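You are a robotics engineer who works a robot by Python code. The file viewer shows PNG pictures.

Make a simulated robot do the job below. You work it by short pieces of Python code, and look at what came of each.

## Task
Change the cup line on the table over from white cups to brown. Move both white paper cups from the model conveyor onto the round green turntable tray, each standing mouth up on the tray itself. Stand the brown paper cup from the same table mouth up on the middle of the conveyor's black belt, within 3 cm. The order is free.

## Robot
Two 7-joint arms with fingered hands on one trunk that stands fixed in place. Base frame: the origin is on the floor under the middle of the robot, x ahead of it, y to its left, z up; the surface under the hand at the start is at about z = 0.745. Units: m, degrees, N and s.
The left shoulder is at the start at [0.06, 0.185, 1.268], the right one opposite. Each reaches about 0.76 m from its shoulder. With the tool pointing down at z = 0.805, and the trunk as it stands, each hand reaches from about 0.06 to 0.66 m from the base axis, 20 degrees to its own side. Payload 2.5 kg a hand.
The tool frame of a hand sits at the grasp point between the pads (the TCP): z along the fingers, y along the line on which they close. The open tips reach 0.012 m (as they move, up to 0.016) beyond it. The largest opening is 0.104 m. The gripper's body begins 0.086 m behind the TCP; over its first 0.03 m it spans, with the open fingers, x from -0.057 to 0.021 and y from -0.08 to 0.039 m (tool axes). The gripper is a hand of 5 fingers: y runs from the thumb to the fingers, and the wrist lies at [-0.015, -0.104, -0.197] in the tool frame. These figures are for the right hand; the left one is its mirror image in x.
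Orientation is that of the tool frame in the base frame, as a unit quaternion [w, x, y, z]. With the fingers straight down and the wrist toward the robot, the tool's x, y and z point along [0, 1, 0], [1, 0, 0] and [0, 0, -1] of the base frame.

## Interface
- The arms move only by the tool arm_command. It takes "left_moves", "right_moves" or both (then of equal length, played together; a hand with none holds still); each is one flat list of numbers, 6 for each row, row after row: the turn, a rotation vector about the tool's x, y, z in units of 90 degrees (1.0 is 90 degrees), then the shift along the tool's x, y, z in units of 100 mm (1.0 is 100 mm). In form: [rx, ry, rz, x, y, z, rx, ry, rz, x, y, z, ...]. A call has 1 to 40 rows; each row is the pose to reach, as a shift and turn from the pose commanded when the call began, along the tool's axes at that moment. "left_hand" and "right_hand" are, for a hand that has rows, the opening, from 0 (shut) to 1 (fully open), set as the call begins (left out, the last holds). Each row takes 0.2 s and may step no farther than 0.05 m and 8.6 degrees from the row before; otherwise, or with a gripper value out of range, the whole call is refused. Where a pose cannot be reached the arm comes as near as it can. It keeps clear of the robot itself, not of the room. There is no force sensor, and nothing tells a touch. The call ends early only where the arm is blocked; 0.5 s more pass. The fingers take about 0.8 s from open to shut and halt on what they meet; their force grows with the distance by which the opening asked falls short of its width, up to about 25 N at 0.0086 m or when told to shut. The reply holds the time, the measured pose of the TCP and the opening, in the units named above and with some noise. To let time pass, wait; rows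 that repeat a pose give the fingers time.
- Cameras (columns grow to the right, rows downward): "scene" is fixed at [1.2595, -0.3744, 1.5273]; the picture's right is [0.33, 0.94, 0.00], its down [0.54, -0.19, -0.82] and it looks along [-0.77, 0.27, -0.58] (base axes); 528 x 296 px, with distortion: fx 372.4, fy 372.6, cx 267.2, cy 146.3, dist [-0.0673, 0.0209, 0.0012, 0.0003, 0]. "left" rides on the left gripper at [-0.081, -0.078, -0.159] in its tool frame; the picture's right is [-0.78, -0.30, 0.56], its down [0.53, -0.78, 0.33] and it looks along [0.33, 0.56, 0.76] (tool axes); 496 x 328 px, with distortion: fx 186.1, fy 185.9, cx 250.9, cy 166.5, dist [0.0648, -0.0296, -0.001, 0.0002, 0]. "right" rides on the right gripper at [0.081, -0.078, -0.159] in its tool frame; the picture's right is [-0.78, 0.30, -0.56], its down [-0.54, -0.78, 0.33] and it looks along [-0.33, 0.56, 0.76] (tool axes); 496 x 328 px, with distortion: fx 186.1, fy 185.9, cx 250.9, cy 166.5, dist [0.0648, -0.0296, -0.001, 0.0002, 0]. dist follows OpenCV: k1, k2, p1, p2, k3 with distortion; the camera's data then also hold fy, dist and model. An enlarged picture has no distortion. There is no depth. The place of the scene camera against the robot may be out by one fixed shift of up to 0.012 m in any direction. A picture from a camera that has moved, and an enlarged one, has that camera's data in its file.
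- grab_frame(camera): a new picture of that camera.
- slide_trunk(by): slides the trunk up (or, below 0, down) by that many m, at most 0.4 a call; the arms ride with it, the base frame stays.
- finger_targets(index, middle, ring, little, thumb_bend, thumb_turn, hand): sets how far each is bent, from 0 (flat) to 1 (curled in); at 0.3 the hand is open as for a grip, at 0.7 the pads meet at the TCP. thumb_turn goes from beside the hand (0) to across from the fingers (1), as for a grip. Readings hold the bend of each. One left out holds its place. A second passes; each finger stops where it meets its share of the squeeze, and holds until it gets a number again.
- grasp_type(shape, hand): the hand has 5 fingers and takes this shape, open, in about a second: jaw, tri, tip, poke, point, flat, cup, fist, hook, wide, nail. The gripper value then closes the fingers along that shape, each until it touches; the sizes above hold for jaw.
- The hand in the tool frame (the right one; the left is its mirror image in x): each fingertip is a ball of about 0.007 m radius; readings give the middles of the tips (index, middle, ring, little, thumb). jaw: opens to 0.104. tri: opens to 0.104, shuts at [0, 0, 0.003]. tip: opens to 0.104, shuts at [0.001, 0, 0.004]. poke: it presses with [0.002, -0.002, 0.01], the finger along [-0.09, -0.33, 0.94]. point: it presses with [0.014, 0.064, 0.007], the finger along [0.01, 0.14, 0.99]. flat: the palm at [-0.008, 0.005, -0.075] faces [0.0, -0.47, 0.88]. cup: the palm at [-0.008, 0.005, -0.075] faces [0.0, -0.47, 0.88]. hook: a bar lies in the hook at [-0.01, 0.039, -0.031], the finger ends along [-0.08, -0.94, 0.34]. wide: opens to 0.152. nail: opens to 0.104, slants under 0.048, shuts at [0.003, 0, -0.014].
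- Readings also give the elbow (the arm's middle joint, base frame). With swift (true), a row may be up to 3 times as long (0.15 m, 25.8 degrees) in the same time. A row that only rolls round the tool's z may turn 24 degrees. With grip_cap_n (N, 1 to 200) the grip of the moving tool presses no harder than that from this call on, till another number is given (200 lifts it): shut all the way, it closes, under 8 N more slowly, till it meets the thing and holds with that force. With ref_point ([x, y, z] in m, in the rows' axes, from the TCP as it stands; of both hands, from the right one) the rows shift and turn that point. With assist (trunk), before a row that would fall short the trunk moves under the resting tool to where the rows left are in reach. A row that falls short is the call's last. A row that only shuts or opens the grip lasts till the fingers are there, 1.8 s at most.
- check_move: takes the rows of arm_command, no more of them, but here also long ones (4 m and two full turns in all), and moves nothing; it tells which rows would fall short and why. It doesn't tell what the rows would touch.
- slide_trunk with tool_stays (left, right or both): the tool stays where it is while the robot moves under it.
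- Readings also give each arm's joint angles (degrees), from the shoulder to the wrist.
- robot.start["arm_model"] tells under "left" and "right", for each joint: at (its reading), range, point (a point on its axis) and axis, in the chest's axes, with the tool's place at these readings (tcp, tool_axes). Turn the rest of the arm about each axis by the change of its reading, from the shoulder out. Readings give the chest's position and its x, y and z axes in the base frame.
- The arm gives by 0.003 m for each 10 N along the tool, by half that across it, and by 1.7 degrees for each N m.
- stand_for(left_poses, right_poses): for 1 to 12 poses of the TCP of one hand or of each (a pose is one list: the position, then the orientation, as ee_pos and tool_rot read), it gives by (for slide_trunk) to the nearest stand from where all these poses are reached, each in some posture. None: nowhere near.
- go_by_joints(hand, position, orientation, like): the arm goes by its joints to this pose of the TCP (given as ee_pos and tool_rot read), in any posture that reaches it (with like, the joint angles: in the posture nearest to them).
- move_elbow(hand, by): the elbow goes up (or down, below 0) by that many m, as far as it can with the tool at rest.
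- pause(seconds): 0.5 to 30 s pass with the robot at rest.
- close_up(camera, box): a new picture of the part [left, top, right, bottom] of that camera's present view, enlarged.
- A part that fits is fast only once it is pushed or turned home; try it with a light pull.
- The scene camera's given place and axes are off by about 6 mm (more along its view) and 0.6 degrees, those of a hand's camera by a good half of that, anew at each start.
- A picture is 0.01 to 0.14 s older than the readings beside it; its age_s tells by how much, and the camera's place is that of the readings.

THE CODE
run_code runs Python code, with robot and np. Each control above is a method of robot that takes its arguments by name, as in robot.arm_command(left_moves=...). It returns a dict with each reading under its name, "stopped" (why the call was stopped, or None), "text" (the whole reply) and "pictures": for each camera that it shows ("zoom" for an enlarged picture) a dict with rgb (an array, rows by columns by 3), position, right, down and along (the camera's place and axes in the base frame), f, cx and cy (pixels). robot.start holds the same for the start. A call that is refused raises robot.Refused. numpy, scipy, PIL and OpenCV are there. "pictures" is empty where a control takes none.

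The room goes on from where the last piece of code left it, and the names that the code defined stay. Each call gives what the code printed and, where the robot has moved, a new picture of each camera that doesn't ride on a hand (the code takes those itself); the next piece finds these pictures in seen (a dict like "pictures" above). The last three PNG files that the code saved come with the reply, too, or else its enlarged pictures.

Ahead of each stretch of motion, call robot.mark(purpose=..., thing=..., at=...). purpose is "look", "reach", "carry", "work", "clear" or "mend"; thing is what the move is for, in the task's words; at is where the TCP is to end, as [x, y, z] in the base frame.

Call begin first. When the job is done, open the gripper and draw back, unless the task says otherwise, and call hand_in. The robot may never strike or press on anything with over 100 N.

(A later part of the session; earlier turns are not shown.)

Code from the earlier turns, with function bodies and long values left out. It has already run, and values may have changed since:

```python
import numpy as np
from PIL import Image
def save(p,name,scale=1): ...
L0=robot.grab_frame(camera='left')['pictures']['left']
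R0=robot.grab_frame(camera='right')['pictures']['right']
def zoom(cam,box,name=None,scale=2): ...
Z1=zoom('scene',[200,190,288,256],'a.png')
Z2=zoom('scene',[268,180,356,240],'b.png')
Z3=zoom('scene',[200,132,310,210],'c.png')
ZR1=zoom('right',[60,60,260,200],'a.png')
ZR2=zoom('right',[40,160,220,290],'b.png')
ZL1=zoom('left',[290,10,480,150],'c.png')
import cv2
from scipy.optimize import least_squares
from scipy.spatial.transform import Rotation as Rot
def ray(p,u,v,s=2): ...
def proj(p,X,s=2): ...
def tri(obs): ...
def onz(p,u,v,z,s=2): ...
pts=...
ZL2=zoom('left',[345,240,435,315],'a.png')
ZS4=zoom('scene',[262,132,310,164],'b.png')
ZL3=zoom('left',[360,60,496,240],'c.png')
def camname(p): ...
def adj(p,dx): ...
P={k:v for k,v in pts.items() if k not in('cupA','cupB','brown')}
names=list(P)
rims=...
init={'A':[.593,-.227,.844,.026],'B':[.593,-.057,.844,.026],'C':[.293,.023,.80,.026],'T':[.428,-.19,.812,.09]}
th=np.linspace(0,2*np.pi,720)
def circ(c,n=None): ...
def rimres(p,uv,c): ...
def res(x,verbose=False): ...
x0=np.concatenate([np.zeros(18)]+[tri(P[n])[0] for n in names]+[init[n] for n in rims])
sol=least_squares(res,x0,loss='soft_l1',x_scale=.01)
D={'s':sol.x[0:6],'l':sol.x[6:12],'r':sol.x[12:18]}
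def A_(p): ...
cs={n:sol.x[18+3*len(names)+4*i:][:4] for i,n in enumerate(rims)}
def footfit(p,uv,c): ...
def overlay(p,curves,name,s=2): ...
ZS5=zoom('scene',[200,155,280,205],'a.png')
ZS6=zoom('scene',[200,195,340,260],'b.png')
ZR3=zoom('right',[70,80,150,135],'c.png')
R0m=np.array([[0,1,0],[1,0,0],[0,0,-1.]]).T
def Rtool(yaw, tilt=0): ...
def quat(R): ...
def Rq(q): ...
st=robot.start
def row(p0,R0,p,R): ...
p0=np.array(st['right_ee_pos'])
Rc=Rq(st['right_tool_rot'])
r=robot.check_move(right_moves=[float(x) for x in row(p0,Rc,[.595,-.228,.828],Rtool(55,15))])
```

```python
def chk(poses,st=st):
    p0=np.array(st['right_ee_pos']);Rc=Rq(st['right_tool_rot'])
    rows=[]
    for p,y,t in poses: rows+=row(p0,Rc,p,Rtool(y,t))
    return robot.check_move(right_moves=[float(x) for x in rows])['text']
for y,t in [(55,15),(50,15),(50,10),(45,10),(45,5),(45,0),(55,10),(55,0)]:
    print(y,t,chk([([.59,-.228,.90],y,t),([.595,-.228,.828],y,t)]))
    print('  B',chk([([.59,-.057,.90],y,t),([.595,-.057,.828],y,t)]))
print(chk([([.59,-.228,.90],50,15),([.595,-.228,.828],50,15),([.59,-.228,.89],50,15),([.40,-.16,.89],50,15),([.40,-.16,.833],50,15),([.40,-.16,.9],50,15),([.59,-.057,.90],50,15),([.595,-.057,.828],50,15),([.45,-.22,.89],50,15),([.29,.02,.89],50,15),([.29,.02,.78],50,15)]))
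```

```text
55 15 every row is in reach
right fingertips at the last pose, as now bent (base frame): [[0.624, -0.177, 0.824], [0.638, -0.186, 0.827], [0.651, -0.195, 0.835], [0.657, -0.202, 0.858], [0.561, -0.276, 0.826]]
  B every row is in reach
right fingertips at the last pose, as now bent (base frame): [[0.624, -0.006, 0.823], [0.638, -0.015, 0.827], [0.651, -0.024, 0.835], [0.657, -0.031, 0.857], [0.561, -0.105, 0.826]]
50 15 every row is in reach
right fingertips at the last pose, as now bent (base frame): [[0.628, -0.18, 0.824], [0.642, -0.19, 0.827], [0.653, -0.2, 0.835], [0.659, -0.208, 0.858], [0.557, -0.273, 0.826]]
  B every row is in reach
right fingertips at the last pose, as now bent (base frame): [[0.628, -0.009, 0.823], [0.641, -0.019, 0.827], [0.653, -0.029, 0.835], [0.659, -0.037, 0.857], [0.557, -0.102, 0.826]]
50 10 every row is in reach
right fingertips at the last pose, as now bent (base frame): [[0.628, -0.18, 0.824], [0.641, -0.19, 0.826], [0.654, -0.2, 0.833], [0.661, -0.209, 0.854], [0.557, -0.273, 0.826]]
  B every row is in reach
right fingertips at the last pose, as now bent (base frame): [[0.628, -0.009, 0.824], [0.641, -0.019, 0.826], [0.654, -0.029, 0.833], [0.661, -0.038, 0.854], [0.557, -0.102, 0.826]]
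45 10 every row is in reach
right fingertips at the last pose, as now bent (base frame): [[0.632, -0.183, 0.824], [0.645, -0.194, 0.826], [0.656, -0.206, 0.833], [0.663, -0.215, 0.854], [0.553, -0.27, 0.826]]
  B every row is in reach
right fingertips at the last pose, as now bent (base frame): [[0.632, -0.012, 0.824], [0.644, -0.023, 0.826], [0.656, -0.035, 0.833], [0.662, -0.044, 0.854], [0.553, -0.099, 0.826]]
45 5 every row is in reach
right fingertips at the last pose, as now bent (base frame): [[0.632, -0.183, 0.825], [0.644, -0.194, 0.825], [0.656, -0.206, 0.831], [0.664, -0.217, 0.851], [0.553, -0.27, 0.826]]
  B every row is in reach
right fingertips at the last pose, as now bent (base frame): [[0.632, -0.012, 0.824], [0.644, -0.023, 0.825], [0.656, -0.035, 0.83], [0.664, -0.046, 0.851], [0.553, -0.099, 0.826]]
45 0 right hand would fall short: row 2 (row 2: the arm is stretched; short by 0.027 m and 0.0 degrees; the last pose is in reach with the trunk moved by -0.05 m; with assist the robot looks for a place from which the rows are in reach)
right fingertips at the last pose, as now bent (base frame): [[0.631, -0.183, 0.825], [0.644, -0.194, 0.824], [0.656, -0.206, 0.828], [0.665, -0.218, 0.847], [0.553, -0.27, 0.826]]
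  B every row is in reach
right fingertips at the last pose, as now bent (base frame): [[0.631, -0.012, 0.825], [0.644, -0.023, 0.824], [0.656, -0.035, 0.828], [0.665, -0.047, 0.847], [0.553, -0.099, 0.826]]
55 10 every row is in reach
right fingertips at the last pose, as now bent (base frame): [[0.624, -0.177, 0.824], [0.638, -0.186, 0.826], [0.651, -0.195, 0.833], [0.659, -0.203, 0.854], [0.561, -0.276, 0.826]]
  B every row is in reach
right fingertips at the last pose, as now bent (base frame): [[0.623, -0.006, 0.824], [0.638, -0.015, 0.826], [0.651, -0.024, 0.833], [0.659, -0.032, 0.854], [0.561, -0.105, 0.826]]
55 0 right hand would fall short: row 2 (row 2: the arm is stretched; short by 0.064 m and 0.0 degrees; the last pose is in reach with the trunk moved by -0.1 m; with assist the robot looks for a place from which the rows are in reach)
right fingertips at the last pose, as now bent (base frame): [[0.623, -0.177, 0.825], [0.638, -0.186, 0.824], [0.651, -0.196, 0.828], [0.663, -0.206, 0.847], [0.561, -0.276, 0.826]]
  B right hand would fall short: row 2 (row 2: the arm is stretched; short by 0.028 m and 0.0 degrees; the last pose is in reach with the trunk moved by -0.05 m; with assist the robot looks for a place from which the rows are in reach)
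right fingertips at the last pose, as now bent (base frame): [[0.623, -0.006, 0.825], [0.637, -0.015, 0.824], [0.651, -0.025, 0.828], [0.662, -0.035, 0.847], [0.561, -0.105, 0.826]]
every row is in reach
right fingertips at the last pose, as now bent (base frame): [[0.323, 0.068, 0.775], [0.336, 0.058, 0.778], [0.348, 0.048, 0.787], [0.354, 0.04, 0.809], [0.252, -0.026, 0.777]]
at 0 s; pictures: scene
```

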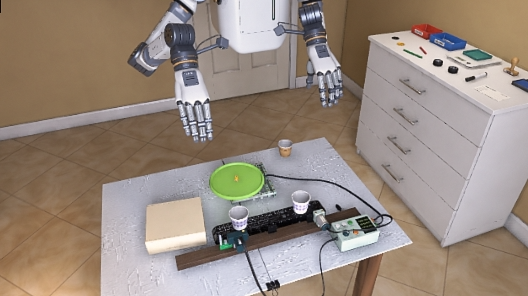

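```python
from scipy.spatial.transform import Slerp
from scipy.interpolate import PchipInterpolator
cmd={'right':(np.array(st['right_ee_pos']),Rtool(0,0)),'left':(np.array(st['left_ee_pos']),Rtool(0,0))}
last=st
def plan(hand,wps,R1=None,step=.035,rstep=7.,n=None,rot_span=(0,1),blend=.03):
    p0,Ra=cmd[hand]; R1=Ra if R1 is None else R1
    W=[p0]+[np.array(w,float) for w in wps]
    # polyline with rounded corners
    pts=[W[0]]
    for i in range(1,len(W)-1):
        a,b,c=W[i-1],W[i],W[i+1]
        la,lc=np.linalg.norm(b-a),np.linalg.norm(c-b)
        ra=min(blend,la*(.6 if i==1 else .5));rc=min(blend*1.5,lc*(.6 if i==len(W)-2 else .5))
        s=b+(a-b)/la*ra;e=b+(c-b)/lc*rc
        for t in np.linspace(0,1,12): pts.append((1-t)**2*s+2*t*(1-t)*b+t*t*e)
    pts.append(W[-1]);pts=np.array(pts)
    L=np.r_[0,np.cumsum(np.linalg.norm(np.diff(pts,axis=0),axis=1)+1e-9)]
    ang=np.degrees(Rot.from_matrix(Ra.T@R1).magnitude())
    if n is None: n=int(np.ceil(max(1.4*L[-1]/step,1.4*ang/rstep/(rot_span[1]-rot_span[0]),2)))
    t=np.arange(1,n+1)/n; s=.2*t+.8*(3*t*t-2*t**3)
    sl=Slerp([0,1],Rot.from_matrix([Ra,R1]))
    out=[]
    for si in s:
        p=np.array([np.interp(si*L[-1],L,pts[:,k]) for k in range(3)])
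        u=float(np.clip((si-rot_span[0])/(rot_span[1]-rot_span[0]),0,1))
        out.append((p,sl(u).as_matrix()))
    return out
def flat(hand,pl):
    p0,Ra=cmd[hand];return [float(x) for p,R in pl for x in row(p0,Ra,p,R)]
def show(r):
    global last
    last=r
    print('t',r['time_s'],'stopped',r['stopped'],'pos',r['right_ee_pos'],'w',r['right_width'],'chest',r['chest position'])
    print(' err mm',((np.array(r['right_ee_pos'])-cmd['right'][0])*1000).round(1),'rot err',np.degrees(Rot.from_matrix(Rq(r['right_tool_rot'])@cmd['right'][1].T).as_rotvec()).round(2))
    print(' tips',r['right_fingertips'],'bend',r['right_bend'],'\n joints',r['right_joint angles'],'elbow',r['right_elbow'])
def run(pl,pl_left=None,check=True,**kw):
    a=dict(right_moves=flat('right',pl))
    if pl_left: a['left_moves']=flat('left',pl_left)
    if check:
        c=robot.check_move(**a)['text']
        if not c.startswith('every row is in reach'):
            print('CHECK:',c); raise RuntimeError('not in reach')
    r=robot.arm_command(**a,**kw)
    cmd['right']=pl[-1]
    if pl_left: cmd['left']=pl_left[-1]
    show(r)
    if r['stopped']: print(r['text'])
    return r
RG=Rtool(50,14)
preA=np.array([.594,-.228,.885])
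robot.mark(purpose='reach',thing='right white paper cup on the conveyor',at=[.594,-.228,.828])
r=robot.grasp_type(shape='tri',hand='right');show(r)
r=run(plan('right',[[.585,-.231,.93],preA],RG,rot_span=(0,.9)),right_hand=.75)
H1=robot.grab_frame(camera='right')['pictures']['right'];save(H1,'a.png',2)
ZSa=zoom('scene',[190,150,300,260],'b.png')
HL=zoom('left',[340,0,496,110],'c.png')
```

```text
t 0.9 stopped None pos [0.457, -0.2718, 1.0288] w 0.1021 chest [-0.0005, -0.0006, 1.2685]
 err mm [0.  0.  0.1] rot err [0.08 0.08 0.  ]
 tips [[0.0086, 0.0588, 0.0029], [-0.0094, 0.0591, 0.0038], [-0.0243, -0.0069, -0.0502], [-0.0362, -0.0086, -0.0539], [0.0006, -0.0597, 0.0027]] bend [0.31, 0.3, 0.92, 0.92, 0.3, 0.97] 
 joints [20.3, 46.4, -7.1, 116.8, 40.7, -88.1, 23.7] elbow [0.1424, -0.3774, 1.0978]
t 3.7 stopped None pos [0.5931, -0.2263, 0.8848] w 0.0796 chest [-0.0005, -0.0006, 1.2685]
 err mm [-0.9  1.7 -0.2] rot err [0.08 0.04 0.18]
 tips [[0.0096, 0.0464, 0.004], [-0.0092, 0.0464, 0.0038], [-0.0243, -0.0069, -0.0543], [-0.0372, -0.0071, -0.0622], [0.001, -0.0472, 0.0019]] bend [0.4, 0.4, 0.95, 0.96, 0.39, 0.99] 
 joints [43.0, 26.8, -29.3, 54.6, 59.1, -54.4, -56.3] elbow [0.2417, -0.2985, 1.1031]
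at 4 s; pictures: scene, a.png, b.png, c.png
```

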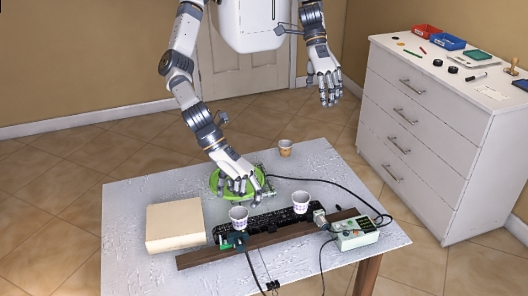

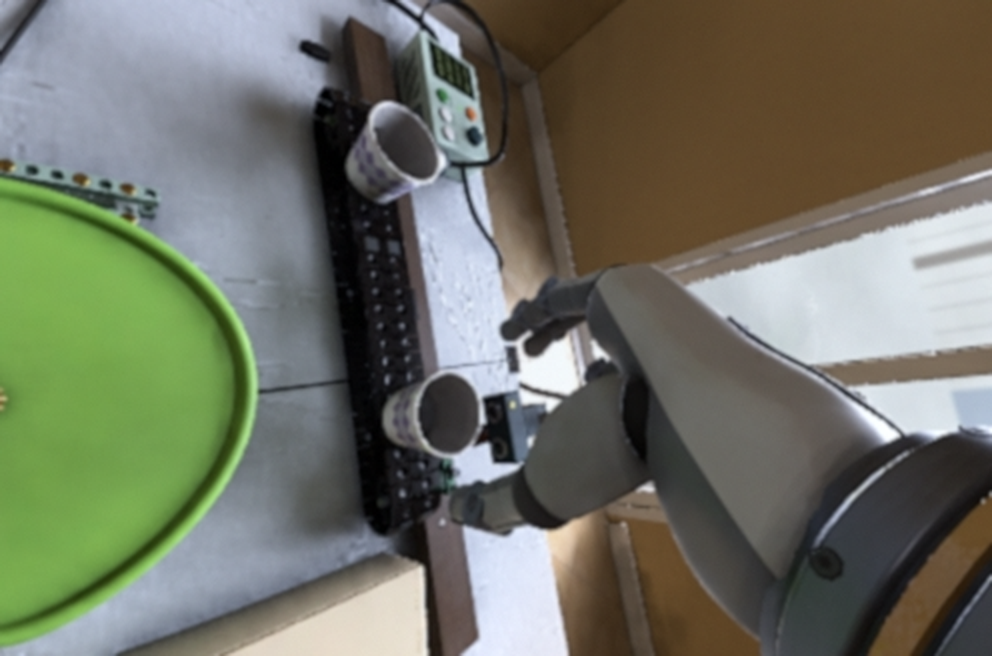

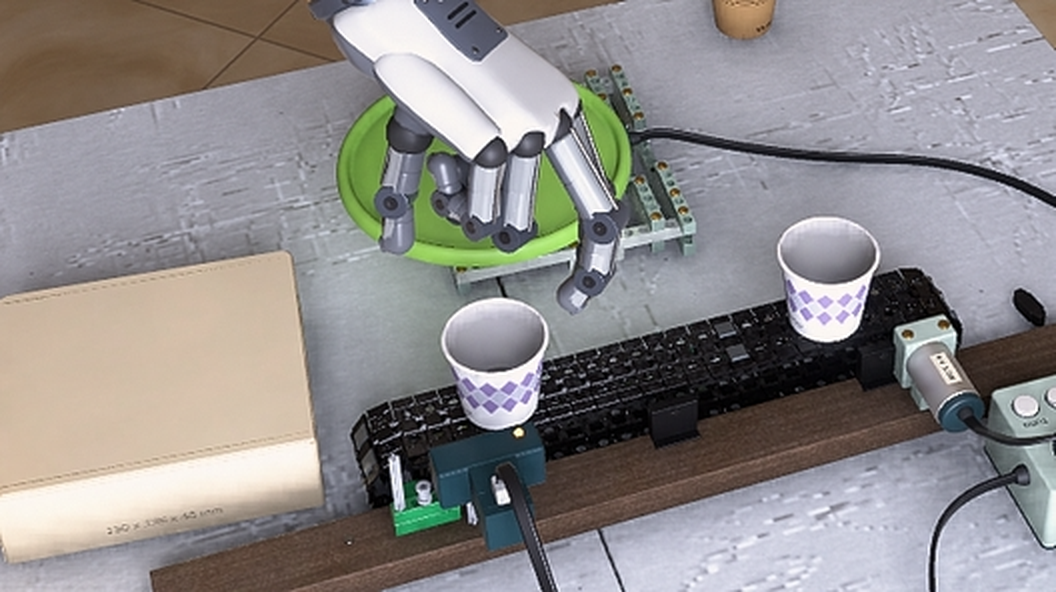

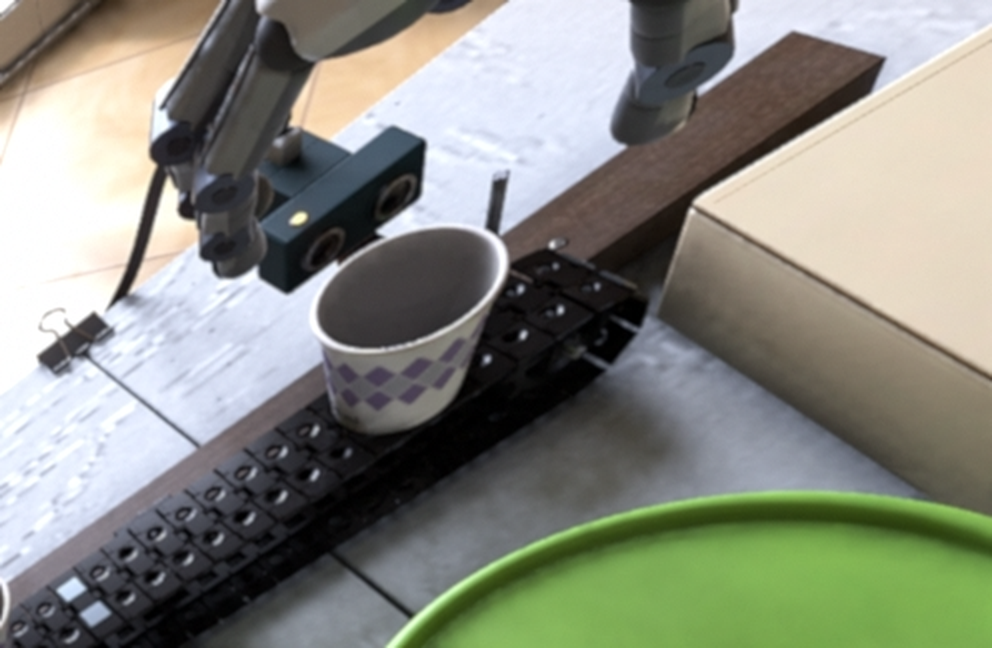

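```python
def A2(p,cam):
    if cam=='s': return adj(p,D['s'])
    ref=R0 if cam=='r' else L0
    B0=np.array([ref['right'],ref['down'],ref['along']]).T;B=np.array([p['right'],p['down'],p['along']]).T
    M=B@B0.T
    return adj(p,np.r_[M@D[cam][:3],M@D[cam][3:]])
def tips(r=None):
    r=r or last
    return np.array(r['right_ee_pos'])+np.array(r['right_fingertips'])@Rq(r['right_tool_rot']).T
def cupc(c,h=.0455): return [circ(c),circ([c[0],c[1],c[2]-h,.018])]
H1z=zoom('right',[180,140,300,280])
overlay(A2(H1z,'r'),cupc(cs['A'])+[tips()],'a.png')
overlay(A2(ZSa,'s'),cupc(cs['A'])+cupc(cs['B'])+[tips()],'b.png')
H1b=zoom('right',[0,30,240,240])
overlay(A2(H1b,'r'),cupc(cs['A'])+cupc(cs['B'])+[circ(cs['T'])],'c.png')
```

```text
at 4 s; pictures: a.png, b.png, c.png
```

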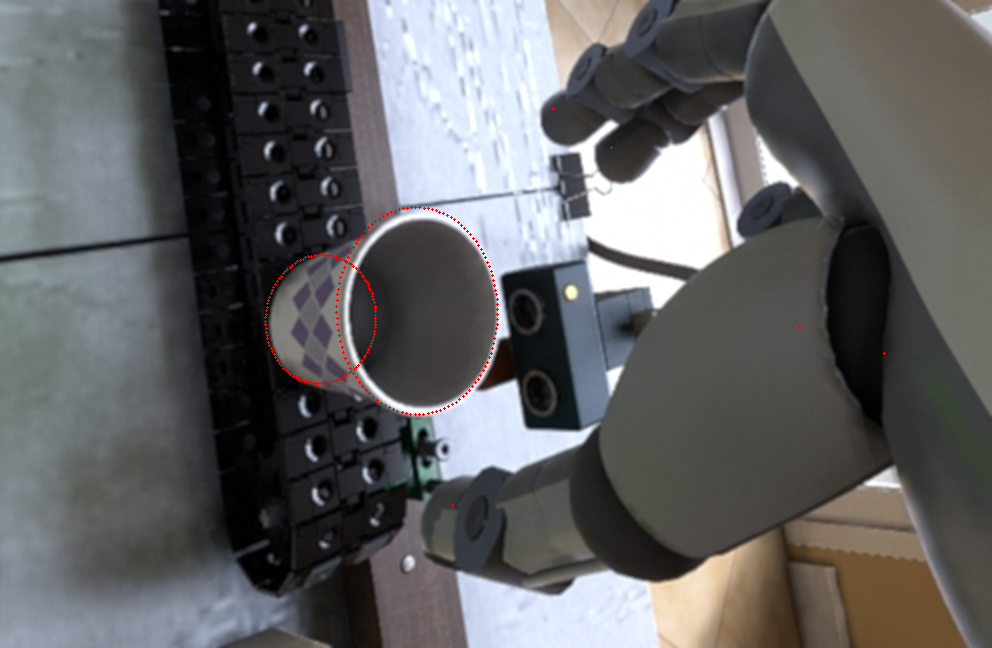

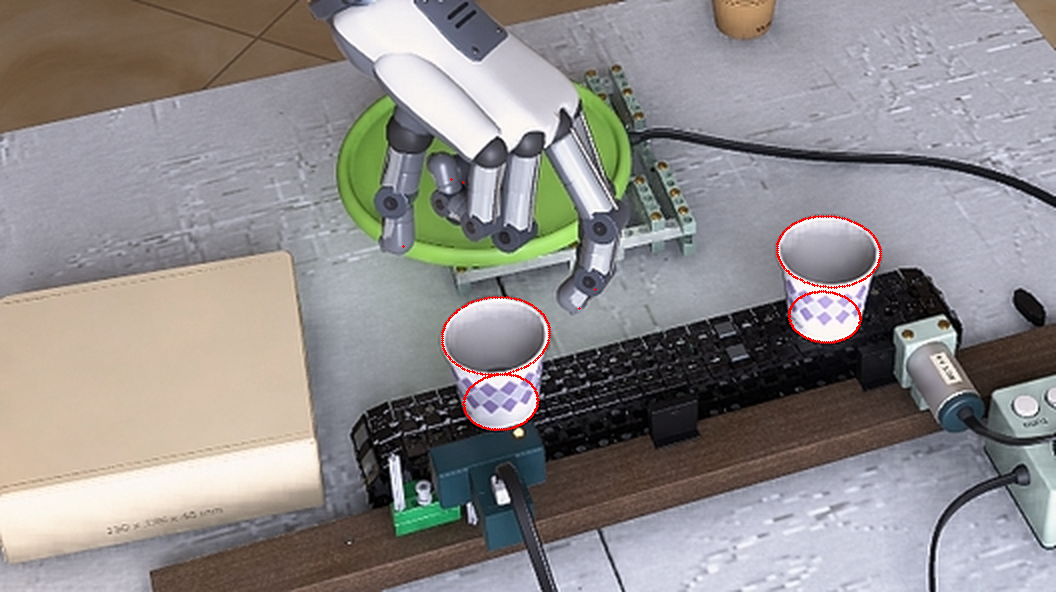

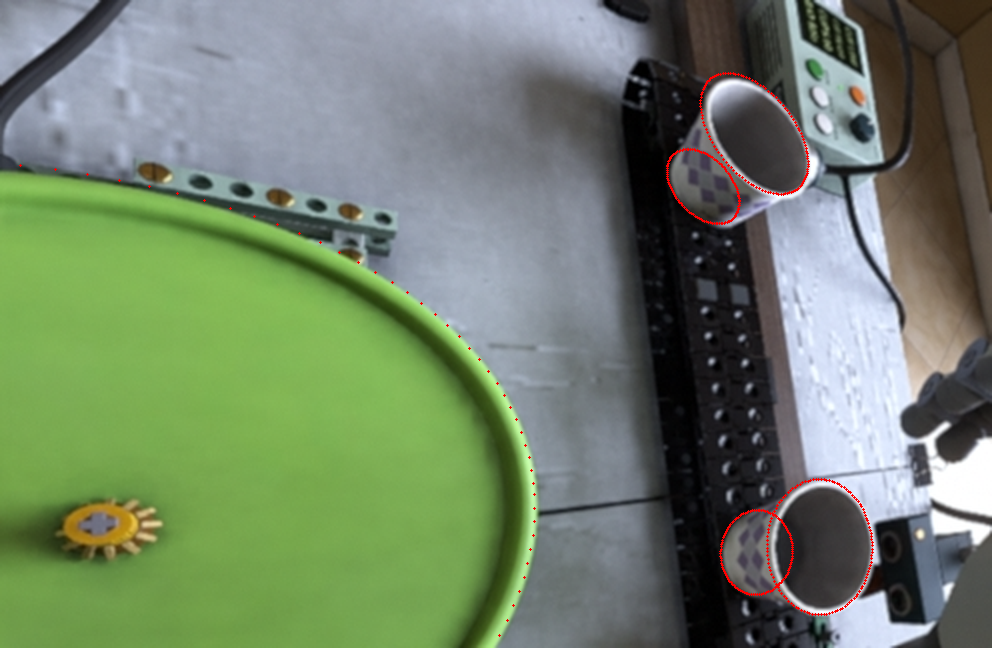

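```python
def totool(X,r=None):
    r=r or last
    return Rq(r['right_tool_rot']).T@(np.array(X)-r['right_ee_pos'])
X,e=tri([(A2(ZSa,'s'),512,232),(A2(H1z,'r'),768,210)]);print('ring knuckle',X,e,totool(X))
X,e=tri([(A2(ZSa,'s'),397,237),(A2(H1z,'r'),452,515),(A2(HL,'l'),645,118)]);print('thumb',X,e,totool(X))
X,e=tri([(A2(ZSa,'s'),572,300),(A2(H1z,'r'),626,153)]);print('middle',X,e,totool(X))
X,e=tri([(A2(HL,'l'),238,252),(A2(H1z,'r'),570,118)]);print('index',X,e,totool(X))
print(tips())
zz=zoom('scene',[212,170,262,225],'a.png')
# tray floor from the hub gear
for z in (.800,.803,.806): print(z,onz(A_(ZS5),489,295,z),onz(A2(H1b,'r'),115,528,z), onz(A_(ZL1),845,551,z))
print(tri([(A_(ZS5),489,293),(A2(H1b,'r'),116,528),(A_(ZL1),845,551),(A_(ZR2),513,303)]))
print(tri([(A_(ZS5),486,250),(A2(H1b,'r'),97,524),(A_(ZL1),858,530),(A_(ZR2),515,299)]))
ZH=zoom('scene',[228,170,246,186],'b.png')
```

```text
ring knuckle [ 0.6198 -0.2208  0.9289] [2.5, 2.5] [-0.0271  0.0213 -0.0388]
thumb [ 0.5597 -0.2632  0.8858] [1.2, 0.4, 0.8] [ 0.0017 -0.0497 -0.0015]
middle [ 0.6293 -0.1997  0.8886] [0.3, 0.3] [-0.0113  0.0436 -0.0011]
index [ 0.6155 -0.1889  0.8837] [0.5, 0.5] [ 0.0068  0.043  -0.0005]
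[[ 0.6164 -0.1853  0.8786]
 [ 0.6304 -0.197   0.8834]
 [ 0.5967 -0.2384  0.9433]
 [ 0.6048 -0.2453  0.9541]
 [ 0.5625 -0.2622  0.8827]]
0.8 [ 0.4206 -0.1885  0.8   ] [ 0.4294 -0.1898  0.8   ] [ 0.4298 -0.1939  0.8   ]
0.803 [ 0.4241 -0.1892  0.803 ] [ 0.4297 -0.1901  0.803 ] [ 0.429  -0.1924  0.803 ]
0.806 [ 0.4275 -0.19    0.806 ] [ 0.43   -0.1904  0.806 ] [ 0.4281 -0.191   0.806 ]
(array([ 0.4286, -0.1903,  0.807 ]), [0.5, 1.6, 0.8, 0.6])
(array([ 0.4282, -0.1903,  0.8208]), [0.4, 1.3, 0.4, 0.8])
at 4 s; pictures: a.png, b.png
```

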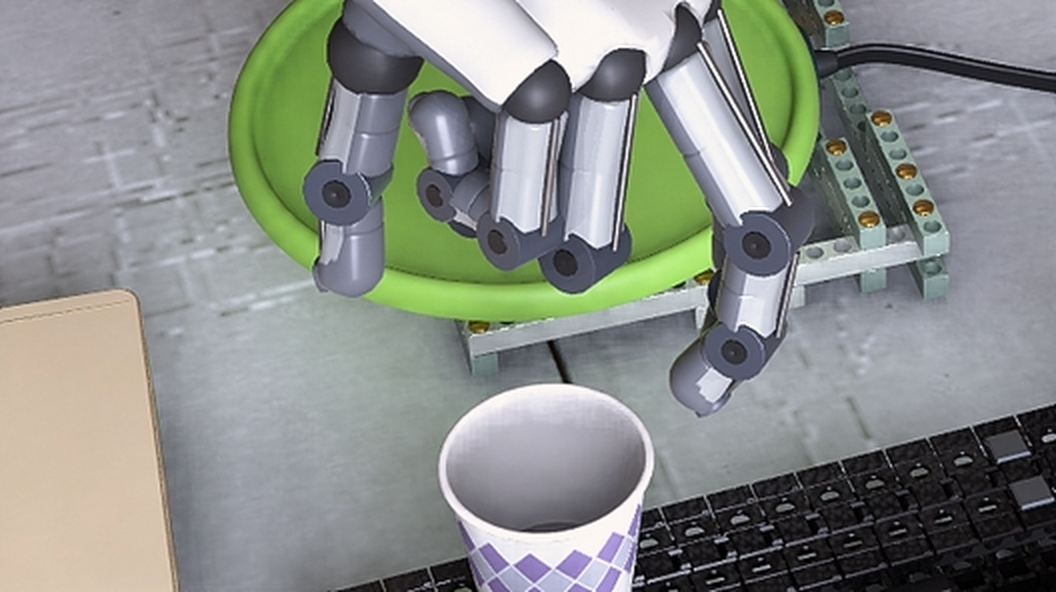

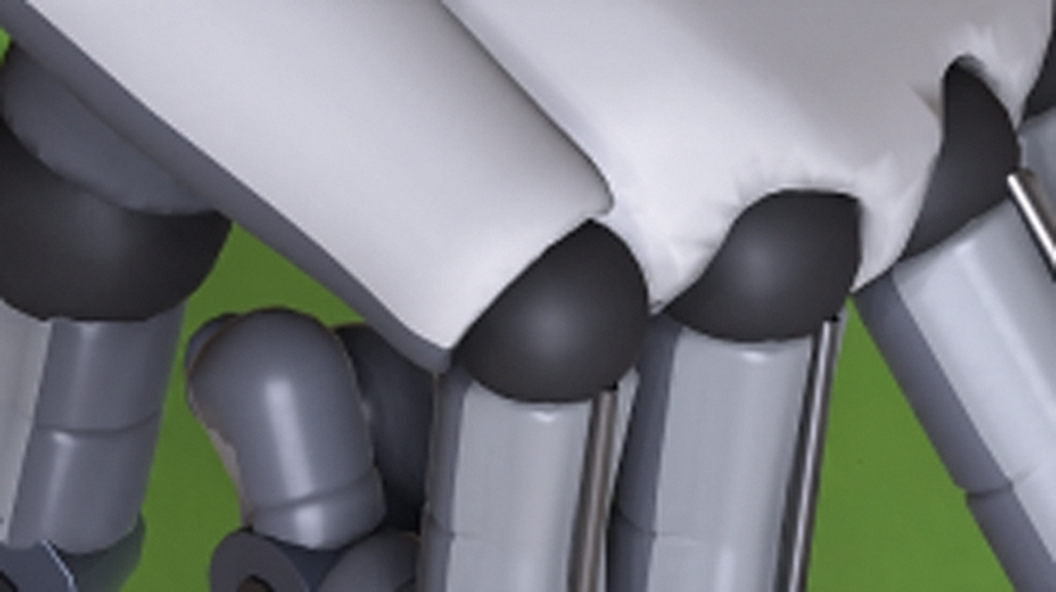

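```python
for p in (Z1,Z2,Z3,ZS4,ZS5,ZS6,ZSa): p['cam']='s'
for p in (ZR1,ZR2,ZR3,H1z,H1b,R0): p['cam']='r'
for p in (ZL1,ZL2,ZL3,HL,L0): p['cam']='l'
P['led']+=[(H1z,571,292)];P['nail']+=[(H1z,407,564)];P['hub']+=[(H1b,97,524),(ZS5,486,250)]
P['g1']+=[(H1b,707,291)];P['g2']+=[(H1b,740,295)];P['b1']+=[(H1b,350,211)];P['b2']+=[(H1b,280,197)];P['b3']+=[(H1b,154,172)]
P['turn']+=[(H1b,823,124)];P['back']+=[(H1b,819,97)]
rims['A']+=[(H1z,[(342,305),(498,315),(415,207),(421,414)])]
T1=tips()
known=[(T1[4],[(ZSa,397,238),(H1z,452,515),(HL,645,118)]),(T1[1],[(ZSa,572,300),(H1z,626,153)]),(T1[0],[(HL,238,252),(H1z,570,118)])]
RG1=Rq(last['right_tool_rot'])
def A3(p,Dd):
    cam=p['cam']
    if cam=='s': return adj(p,Dd['s'])
    ref=R0 if cam=='r' else L0
    M=np.array([p['right'],p['down'],p['along']]).T@np.array([ref['right'],ref['down'],ref['along']])
    return adj(p,np.r_[M@Dd[cam][:3],M@Dd[cam][3:]])
def res2(x,verbose=False,usetips=True):
    Dd={'s':x[0:6],'l':x[6:12],'r':x[12:18]}
    r=list(Dd['s'][:3]/.008)+list(Dd['s'][3:]/np.radians(.45))
    for k in 'lr': r+=list(Dd[k][:3]/.0025)+list(Dd[k][3:]/np.radians(.3))
    cache={}
    def AA(p):
        if id(p) not in cache: cache[id(p)]=A3(p,Dd)
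        return cache[id(p)]
    i=18
    for n in names:
        X=x[i:i+3];i+=3
        for p,u,v in P[n]:
            o,d=ray(AA(p),u,v)
            e=np.cross(X-o,d)/.0006; r+=list(e)
            if verbose: print(p['cam'],round(np.linalg.norm(e)*.6,1),end='; ')
        if verbose: print(n,X)
    for n in rims:
        c=x[i:i+4];i+=4
        for p,uv in rims[n]:
            e=np.array(rimres(AA(p),uv,c)); r+=list(e/(.001 if n!='T' else .003))
        if verbose: print(n,c)
    dz=x[i];r.append(dz/.002)
    if usetips:
      for X,obs in known:
        for p,u,v in obs:
            o,d=ray(AA(p),u,v);e=np.cross(X+RG1[:,2]*dz-o,d)/.0012;r+=list(e)
            if verbose: print('tip',p['cam'],round(np.linalg.norm(e)*1.2,1))
    return np.array(r)
for ut in (False,True):
    s2=least_squares(res2,np.r_[sol.x,0],loss='soft_l1',x_scale=.01,kwargs=dict(usetips=ut))
    res2(s2.x,True,ut);print(s2.x[:18].reshape(3,6),s2.x[-1],s2.cost)
```

```text
s 0.1; r 0.3; l 0.4; l 0.3; r 0.1; s 0.2; hub [ 0.4289 -0.1899  0.8184]
s 0.2; r 0.2; l 0.3; r 0.3; led [ 0.6567 -0.2346  0.8375]
s 0.2; r 0.1; l 0.5; r 0.3; g1 [ 0.5894 -0.1078  0.7961]
s 0.1; r 0.3; l 0.1; r 0.2; g2 [ 0.6064 -0.1076  0.7963]
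s 0.2; r 0.3; l 0.5; screw [ 0.6277 -0.0037  0.7998]
s 0.4; r 0.7; l 0.4; r 0.1; nail [ 0.6317 -0.3147  0.7672]
s 0.1; r 0.4; l 0.5; r 0.2; b1 [ 0.4745 -0.0882  0.7736]
s 0.1; r 0.1; l 0.1; r 0.2; b2 [ 0.4584 -0.0874  0.7736]
s 0.3; r 0.2; l 0.4; r 0.3; b3 [ 0.4342 -0.0863  0.7731]
s 0.1; r 0.1; l 0.1; b4 [ 0.3866 -0.0844  0.774 ]
s 0.2; l 0.2; b5 [ 0.3381 -0.0826  0.7732]
s 0.3; r 0.5; l 0.3; b6 [ 0.4737 -0.1045  0.7737]
s 0.0; l 0.0; b7 [ 0.3376 -0.0982  0.7731]
s 0.0; r 0.2; l 0.1; r 0.3; turn [0.6852 0.0129 0.7939]
s 0.2; r 0.2; l 0.5; r 0.3; back [0.6856 0.0307 0.794 ]
A [ 0.5972 -0.2285  0.8412  0.0256]
B [ 0.5973 -0.0562  0.841   0.0257]
C [0.2912 0.0211 0.794  0.026 ]
T [ 0.4293 -0.1898  0.805   0.0827]
[[ 0.002  -0.0028  0.001  -0.0095  0.0001 -0.0005]
 [-0.0001  0.003  -0.0009 -0.003  -0.0002  0.0014]
 [ 0.0003  0.0001  0.0012  0.0051 -0.0049 -0.0004]] 0.0 21.0240425476577
s 0.2; r 0.0; l 0.3; l 0.3; r 0.1; s 0.2; hub [ 0.4289 -0.1888  0.8169]
s 0.2; r 0.2; l 0.3; r 0.3; led [ 0.6565 -0.2331  0.8359]
s 0.2; r 0.1; l 0.5; r 0.4; g1 [ 0.5891 -0.1066  0.7939]
s 0.1; r 0.3; l 0.1; r 0.3; g2 [ 0.6061 -0.1064  0.7941]
s 0.2; r 0.3; l 0.5; screw [ 0.6273 -0.0025  0.7972]
s 0.3; r 0.5; l 0.4; r 0.2; nail [ 0.6315 -0.3135  0.7659]
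s 0.1; r 0.3; l 0.5; r 0.2; b1 [ 0.4743 -0.0872  0.7715]
s 0.1; r 0.1; l 0.1; r 0.2; b2 [ 0.4582 -0.0865  0.7715]
s 0.3; r 0.2; l 0.4; r 0.2; b3 [ 0.4339 -0.0854  0.771 ]
s 0.1; r 0.2; l 0.1; b4 [ 0.3864 -0.0835  0.7719]
s 0.2; l 0.2; b5 [ 0.3379 -0.0818  0.7711]
s 0.3; r 0.5; l 0.3; b6 [ 0.4735 -0.1036  0.7717]
s 0.1; l 0.1; b7 [ 0.3373 -0.0975  0.7711]
s 0.0; r 0.2; l 0.2; r 0.3; turn [0.6848 0.0141 0.791 ]
s 0.2; r 0.2; l 0.5; r 0.3; back [0.6852 0.0319 0.791 ]
A [ 0.597  -0.227   0.8396  0.0256]
B [ 0.5971 -0.0548  0.8387  0.0257]
C [0.2908 0.0219 0.7913 0.026 ]
T [ 0.4293 -0.1888  0.8035  0.0827]
tip s 0.9
tip r 1.7
tip l 1.2
tip s 0.9
tip r 1.8
tip l 2.0
tip r 2.3
[[ 0.0022  0.0032 -0.0004 -0.0149  0.0008  0.0005]
 [ 0.0004  0.0053 -0.003  -0.0066  0.0018  0.0025]
 [ 0.0021  0.0017 -0.0001  0.003  -0.0007  0.0015]] -0.0004861779759230655 28.22120493264995
at 4 s; pictures: none, as the robot has not moved
```

```python
D2={'s':s2.x[0:6],'l':s2.x[6:12],'r':s2.x[12:18]}
cs2={n:s2.x[18+3*len(names)+4*i:][:4] for i,n in enumerate(rims)}
def AA(p,cam=None):
    if cam: p['cam']=cam
    return A3(p,D2)
gA=np.array([.5975,-.2283,.828])
r=run(plan('right',[gA],n=5))
r=run([cmd['right']],check=False,right_hand=0,grip_cap_n=3)
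H2=zoom('right',[180,130,320,280],'a.png')
ZSb=zoom('scene',[210,180,280,240],'b.png')
HL2=zoom('left',[360,0,470,90],'c.png')
```

```text
t 5.2 stopped None pos [0.5964, -0.226, 0.8288] w 0.0796 chest [-0.0005, -0.0006, 1.2685]
 err mm [-1.1  2.3  0.8] rot err [ 0.21 -0.01 -0.02]
 tips [[0.0096, 0.0464, 0.004], [-0.0092, 0.0464, 0.0038], [-0.0243, -0.0069, -0.0543], [-0.0372, -0.0071, -0.0622], [0.001, -0.0472, 0.0019]] bend [0.4, 0.4, 0.95, 0.96, 0.39, 0.99] 
 joints [45.6, 20.0, -27.8, 35.1, 63.7, -46.0, -71.3] elbow [0.2576, -0.27, 1.098]
t 7.3 stopped None pos [0.5962, -0.2258, 0.8287] w 0.0387 chest [-0.0005, -0.0006, 1.2685]
 err mm [-1.3  2.5  0.7] rot err [ 0.2  -0.    0.08]
 tips [[0.0093, 0.022, 0.004], [-0.0086, 0.0224, 0.0047], [-0.0251, -0.0077, -0.0568], [-0.036, -0.0084, -0.0638], [0.0001, -0.032, 0.0031]] bend [0.58, 0.58, 0.96, 0.98, 0.55, 1.0] 
 joints [45.5, 20.0, -27.9, 35.2, 63.6, -46.0, -71.2] elbow [0.2576, -0.27, 1.098]
at 7 s; pictures: scene, a.png, b.png, c.png
```

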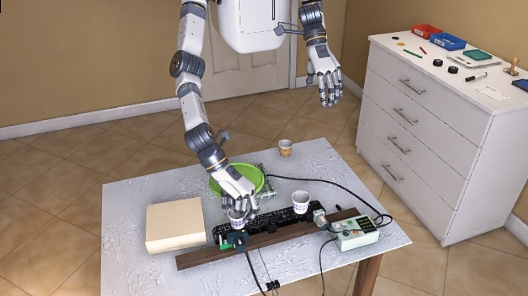

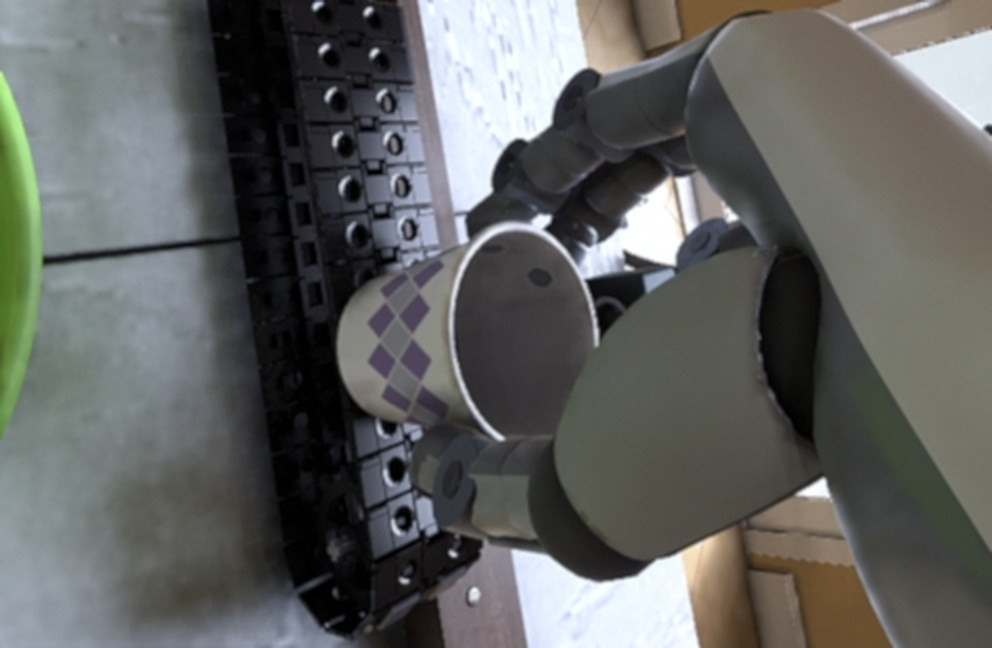

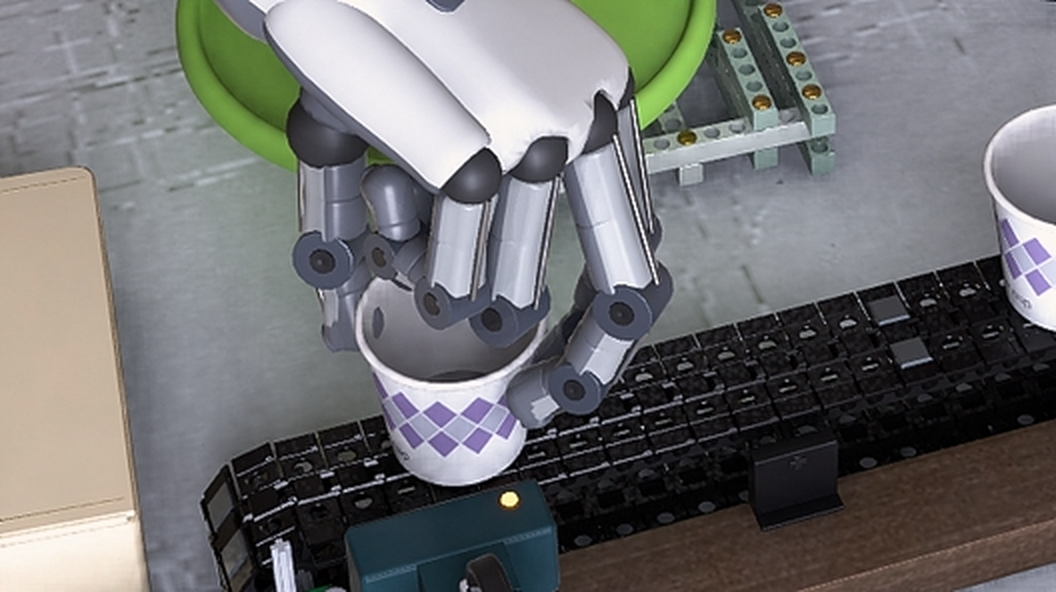

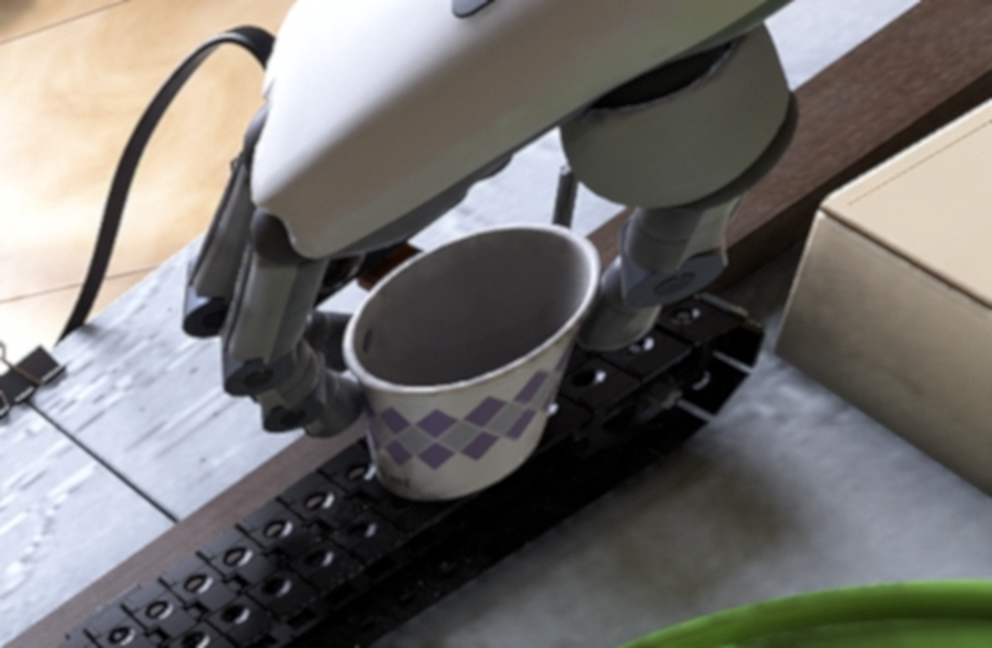

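```python
def fitc(obs,c0,fix_r=None):
    def f(x):
        c=list(x[:3])+[fix_r if fix_r else x[3]]
        return np.concatenate([rimres(p,uv,c) for p,uv in obs])
    s=least_squares(f,c0[:3] if fix_r else c0,x_scale=.01);return s.x,(s.fun*1000).round(1)
print('gear',fitc([(AA(ZS5),[(461,292),(517,290),(489,309),(470,304),(508,303)]),(AA(H1b),[(163,526),(112,498),(112,560),(152,507),(150,548),(57,532)]),(AA(ZL1),[(815,551),(845,571),(874,553),(824,565)]),(AA(ZR2),[(490,305),(537,300),(513,281),(512,326)])],[.429,-.189,.803,.008]))
print('floor',fitc([(AA(ZS5),[(500,115),(192,325),(783,290),(300,168),(690,160)]),(AA(ZR2),[(222,345),(430,548),(735,295),(505,97)]),(AA(ZL3),[(402,265),(930,250),(690,98),(660,415)]),(AA(H1b),[(492,500),(440,360),(250,250),(100,212)])],[.429,-.189,.803,.07]))
AA(H2,'r');AA(ZSb,'s');AA(HL2,'l')
cr,e=fitc([(AA(H2),[(449,325),(515,222),(599,340),(470,245),(575,262),(470,405)]),(AA(ZSb),[(355,330),(450,390),(385,372),(520,368)]),(AA(HL2),[(343,350),(603,262),(530,224),(415,394),(400,268),(540,352)])],[.597,-.227,.84],.0256);print('rim',cr,e,totool(cr))
cf,e=fitc([(AA(H2),[(337,345),(352,297),(360,403)]),(AA(ZSb),[(455,485),(410,468),(505,470)]),(AA(HL2),[(425,501),(385,483),(480,490),(520,465)])],[.597,-.227,.795],.018);print('foot',cf,e,totool(cf))
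overlay(AA(H2),cupc(cs2['A'])+[tips()],'a.png')
overlay(AA(H1b),[circ([.4293,-.1888,.801,.072]),circ([.4293,-.1888,.801,.008])],'b.png')
overlay(AA(ZS5),[circ([.4293,-.1888,.801,.072]),circ([.4293,-.1888,.801,.008])],'c.png')
```

```text
gear (array([ 0.4292, -0.1889,  0.8035,  0.007 ]), array([-0. ,  0.2,  0. , -0.4,  0.1, -0. ,  0. , -0.3, -0.1,  0.2, -0.1,
       -0.3,  0.5, -0.2, -0.1, -0.6,  0.2,  0.4,  0.5]))
floor (array([ 0.4288, -0.1889,  0.8025,  0.0733]), array([-0.7,  1.1,  1.2,  0.2, -1.1, -0.5, -0.5, -0.2,  0.1, -0.3,  0.5,
        0.8, -0.7, -3. ,  0.4,  0.7,  1.9]))
rim [ 0.595  -0.2304  0.8399] [-0.9 -0.3  0.2  0.3 -0.6 -1.6 -0.2  0.1 -0.5  0.4 -0.9  0.5 -0.5 -0.1
 -1.9 -0.6] [-0.0047 -0.0043 -0.0104]
foot [ 0.5932 -0.2306  0.7946] [-0.   0.1 -0.5  0.3 -0.4  0.3  0.2 -1.   0.2  0.2] [ 0.0074 -0.0057  0.0333]
at 7 s; pictures: a.png, b.png, c.png
```

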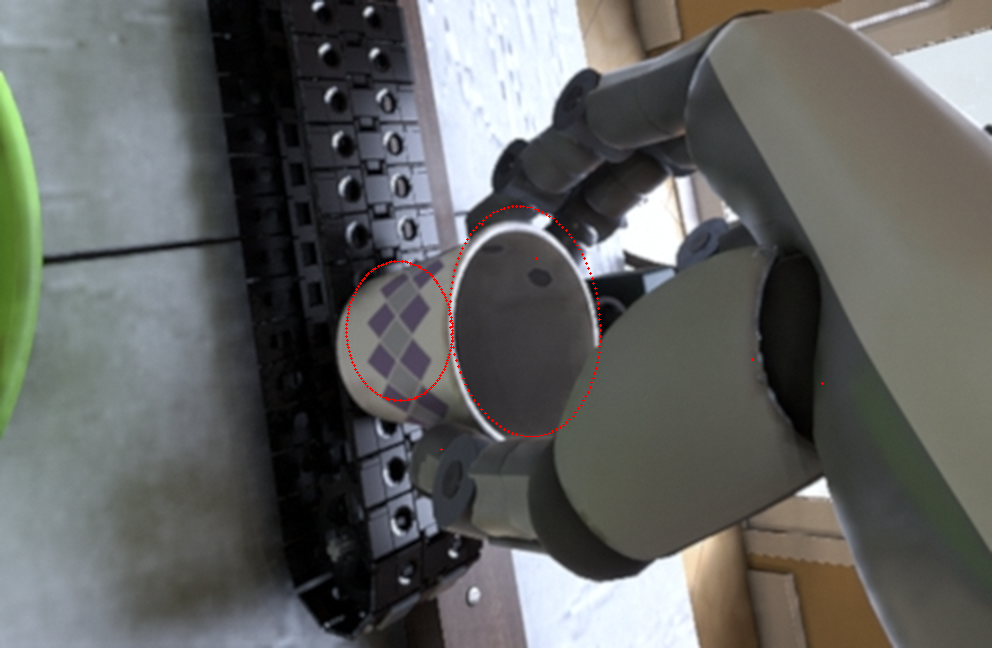

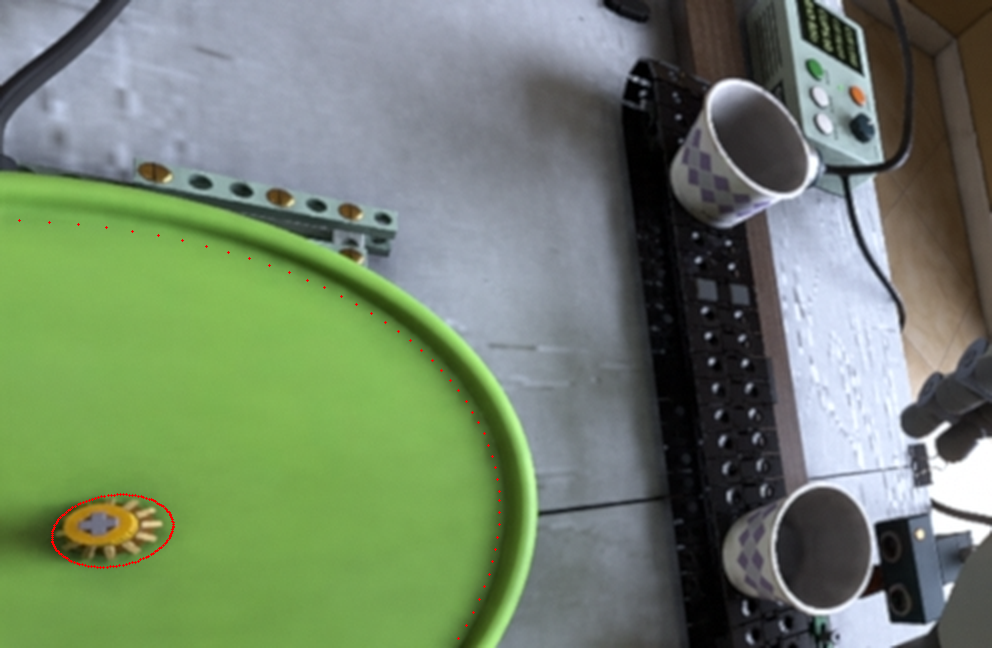

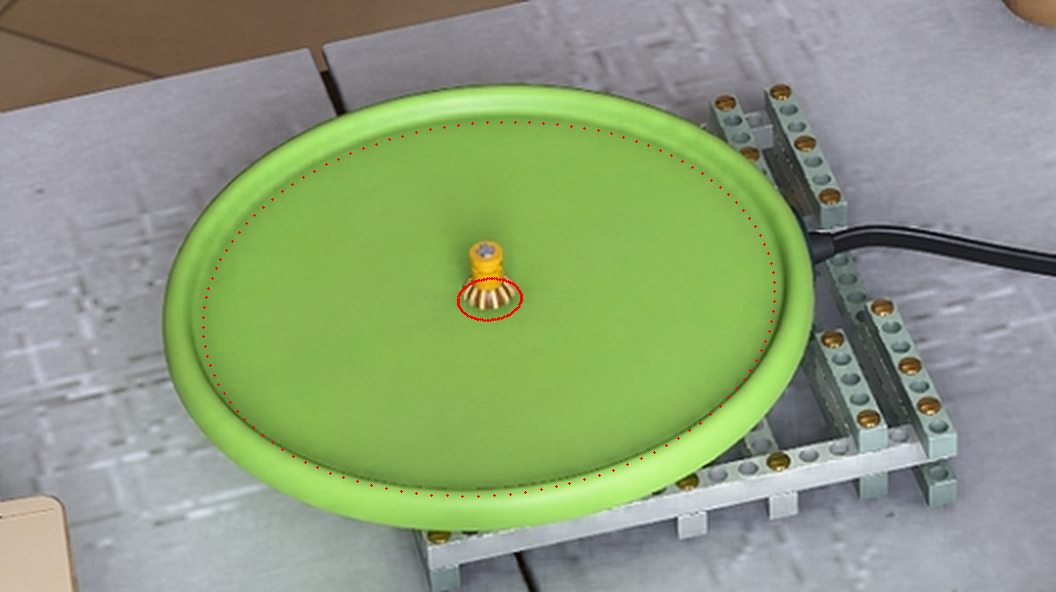

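```python
tA=np.array([.464,-.2115,.836])
robot.mark(purpose='carry',thing='first white paper cup onto the green turntable tray',at=list(map(float,tA)))
r=run(plan('right',[gA+[0,0,.047],[tA[0],tA[1],.875],tA+[0,0,.010]],step=.032))
H3=zoom('right',[150,130,320,280],'a.png')
ZSc=zoom('scene',[205,160,285,215],'b.png')
HL3=zoom('left',[380,50,496,170],'c.png')
```

```text
t 9.6 stopped None pos [0.4641, -0.212, 0.8463] w 0.0345 chest [-0.0005, -0.0006, 1.2685]
 err mm [ 0.1 -0.5  0.3] rot err [ 0.2  -0.    0.08]
 tips [[0.0089, 0.0214, 0.0037], [-0.0085, 0.0204, 0.0039], [-0.0255, -0.0054, -0.0596], [-0.0362, -0.007, -0.0673], [0.0007, -0.031, 0.0033]] bend [0.59, 0.6, 0.98, 1.0, 0.53, 1.0] 
 joints [12.9, 40.1, -25.7, 92.6, 50.8, -49.5, -37.1] elbow [0.1264, -0.3527, 1.0659]
at 10 s; pictures: scene, a.png, b.png, c.png
```

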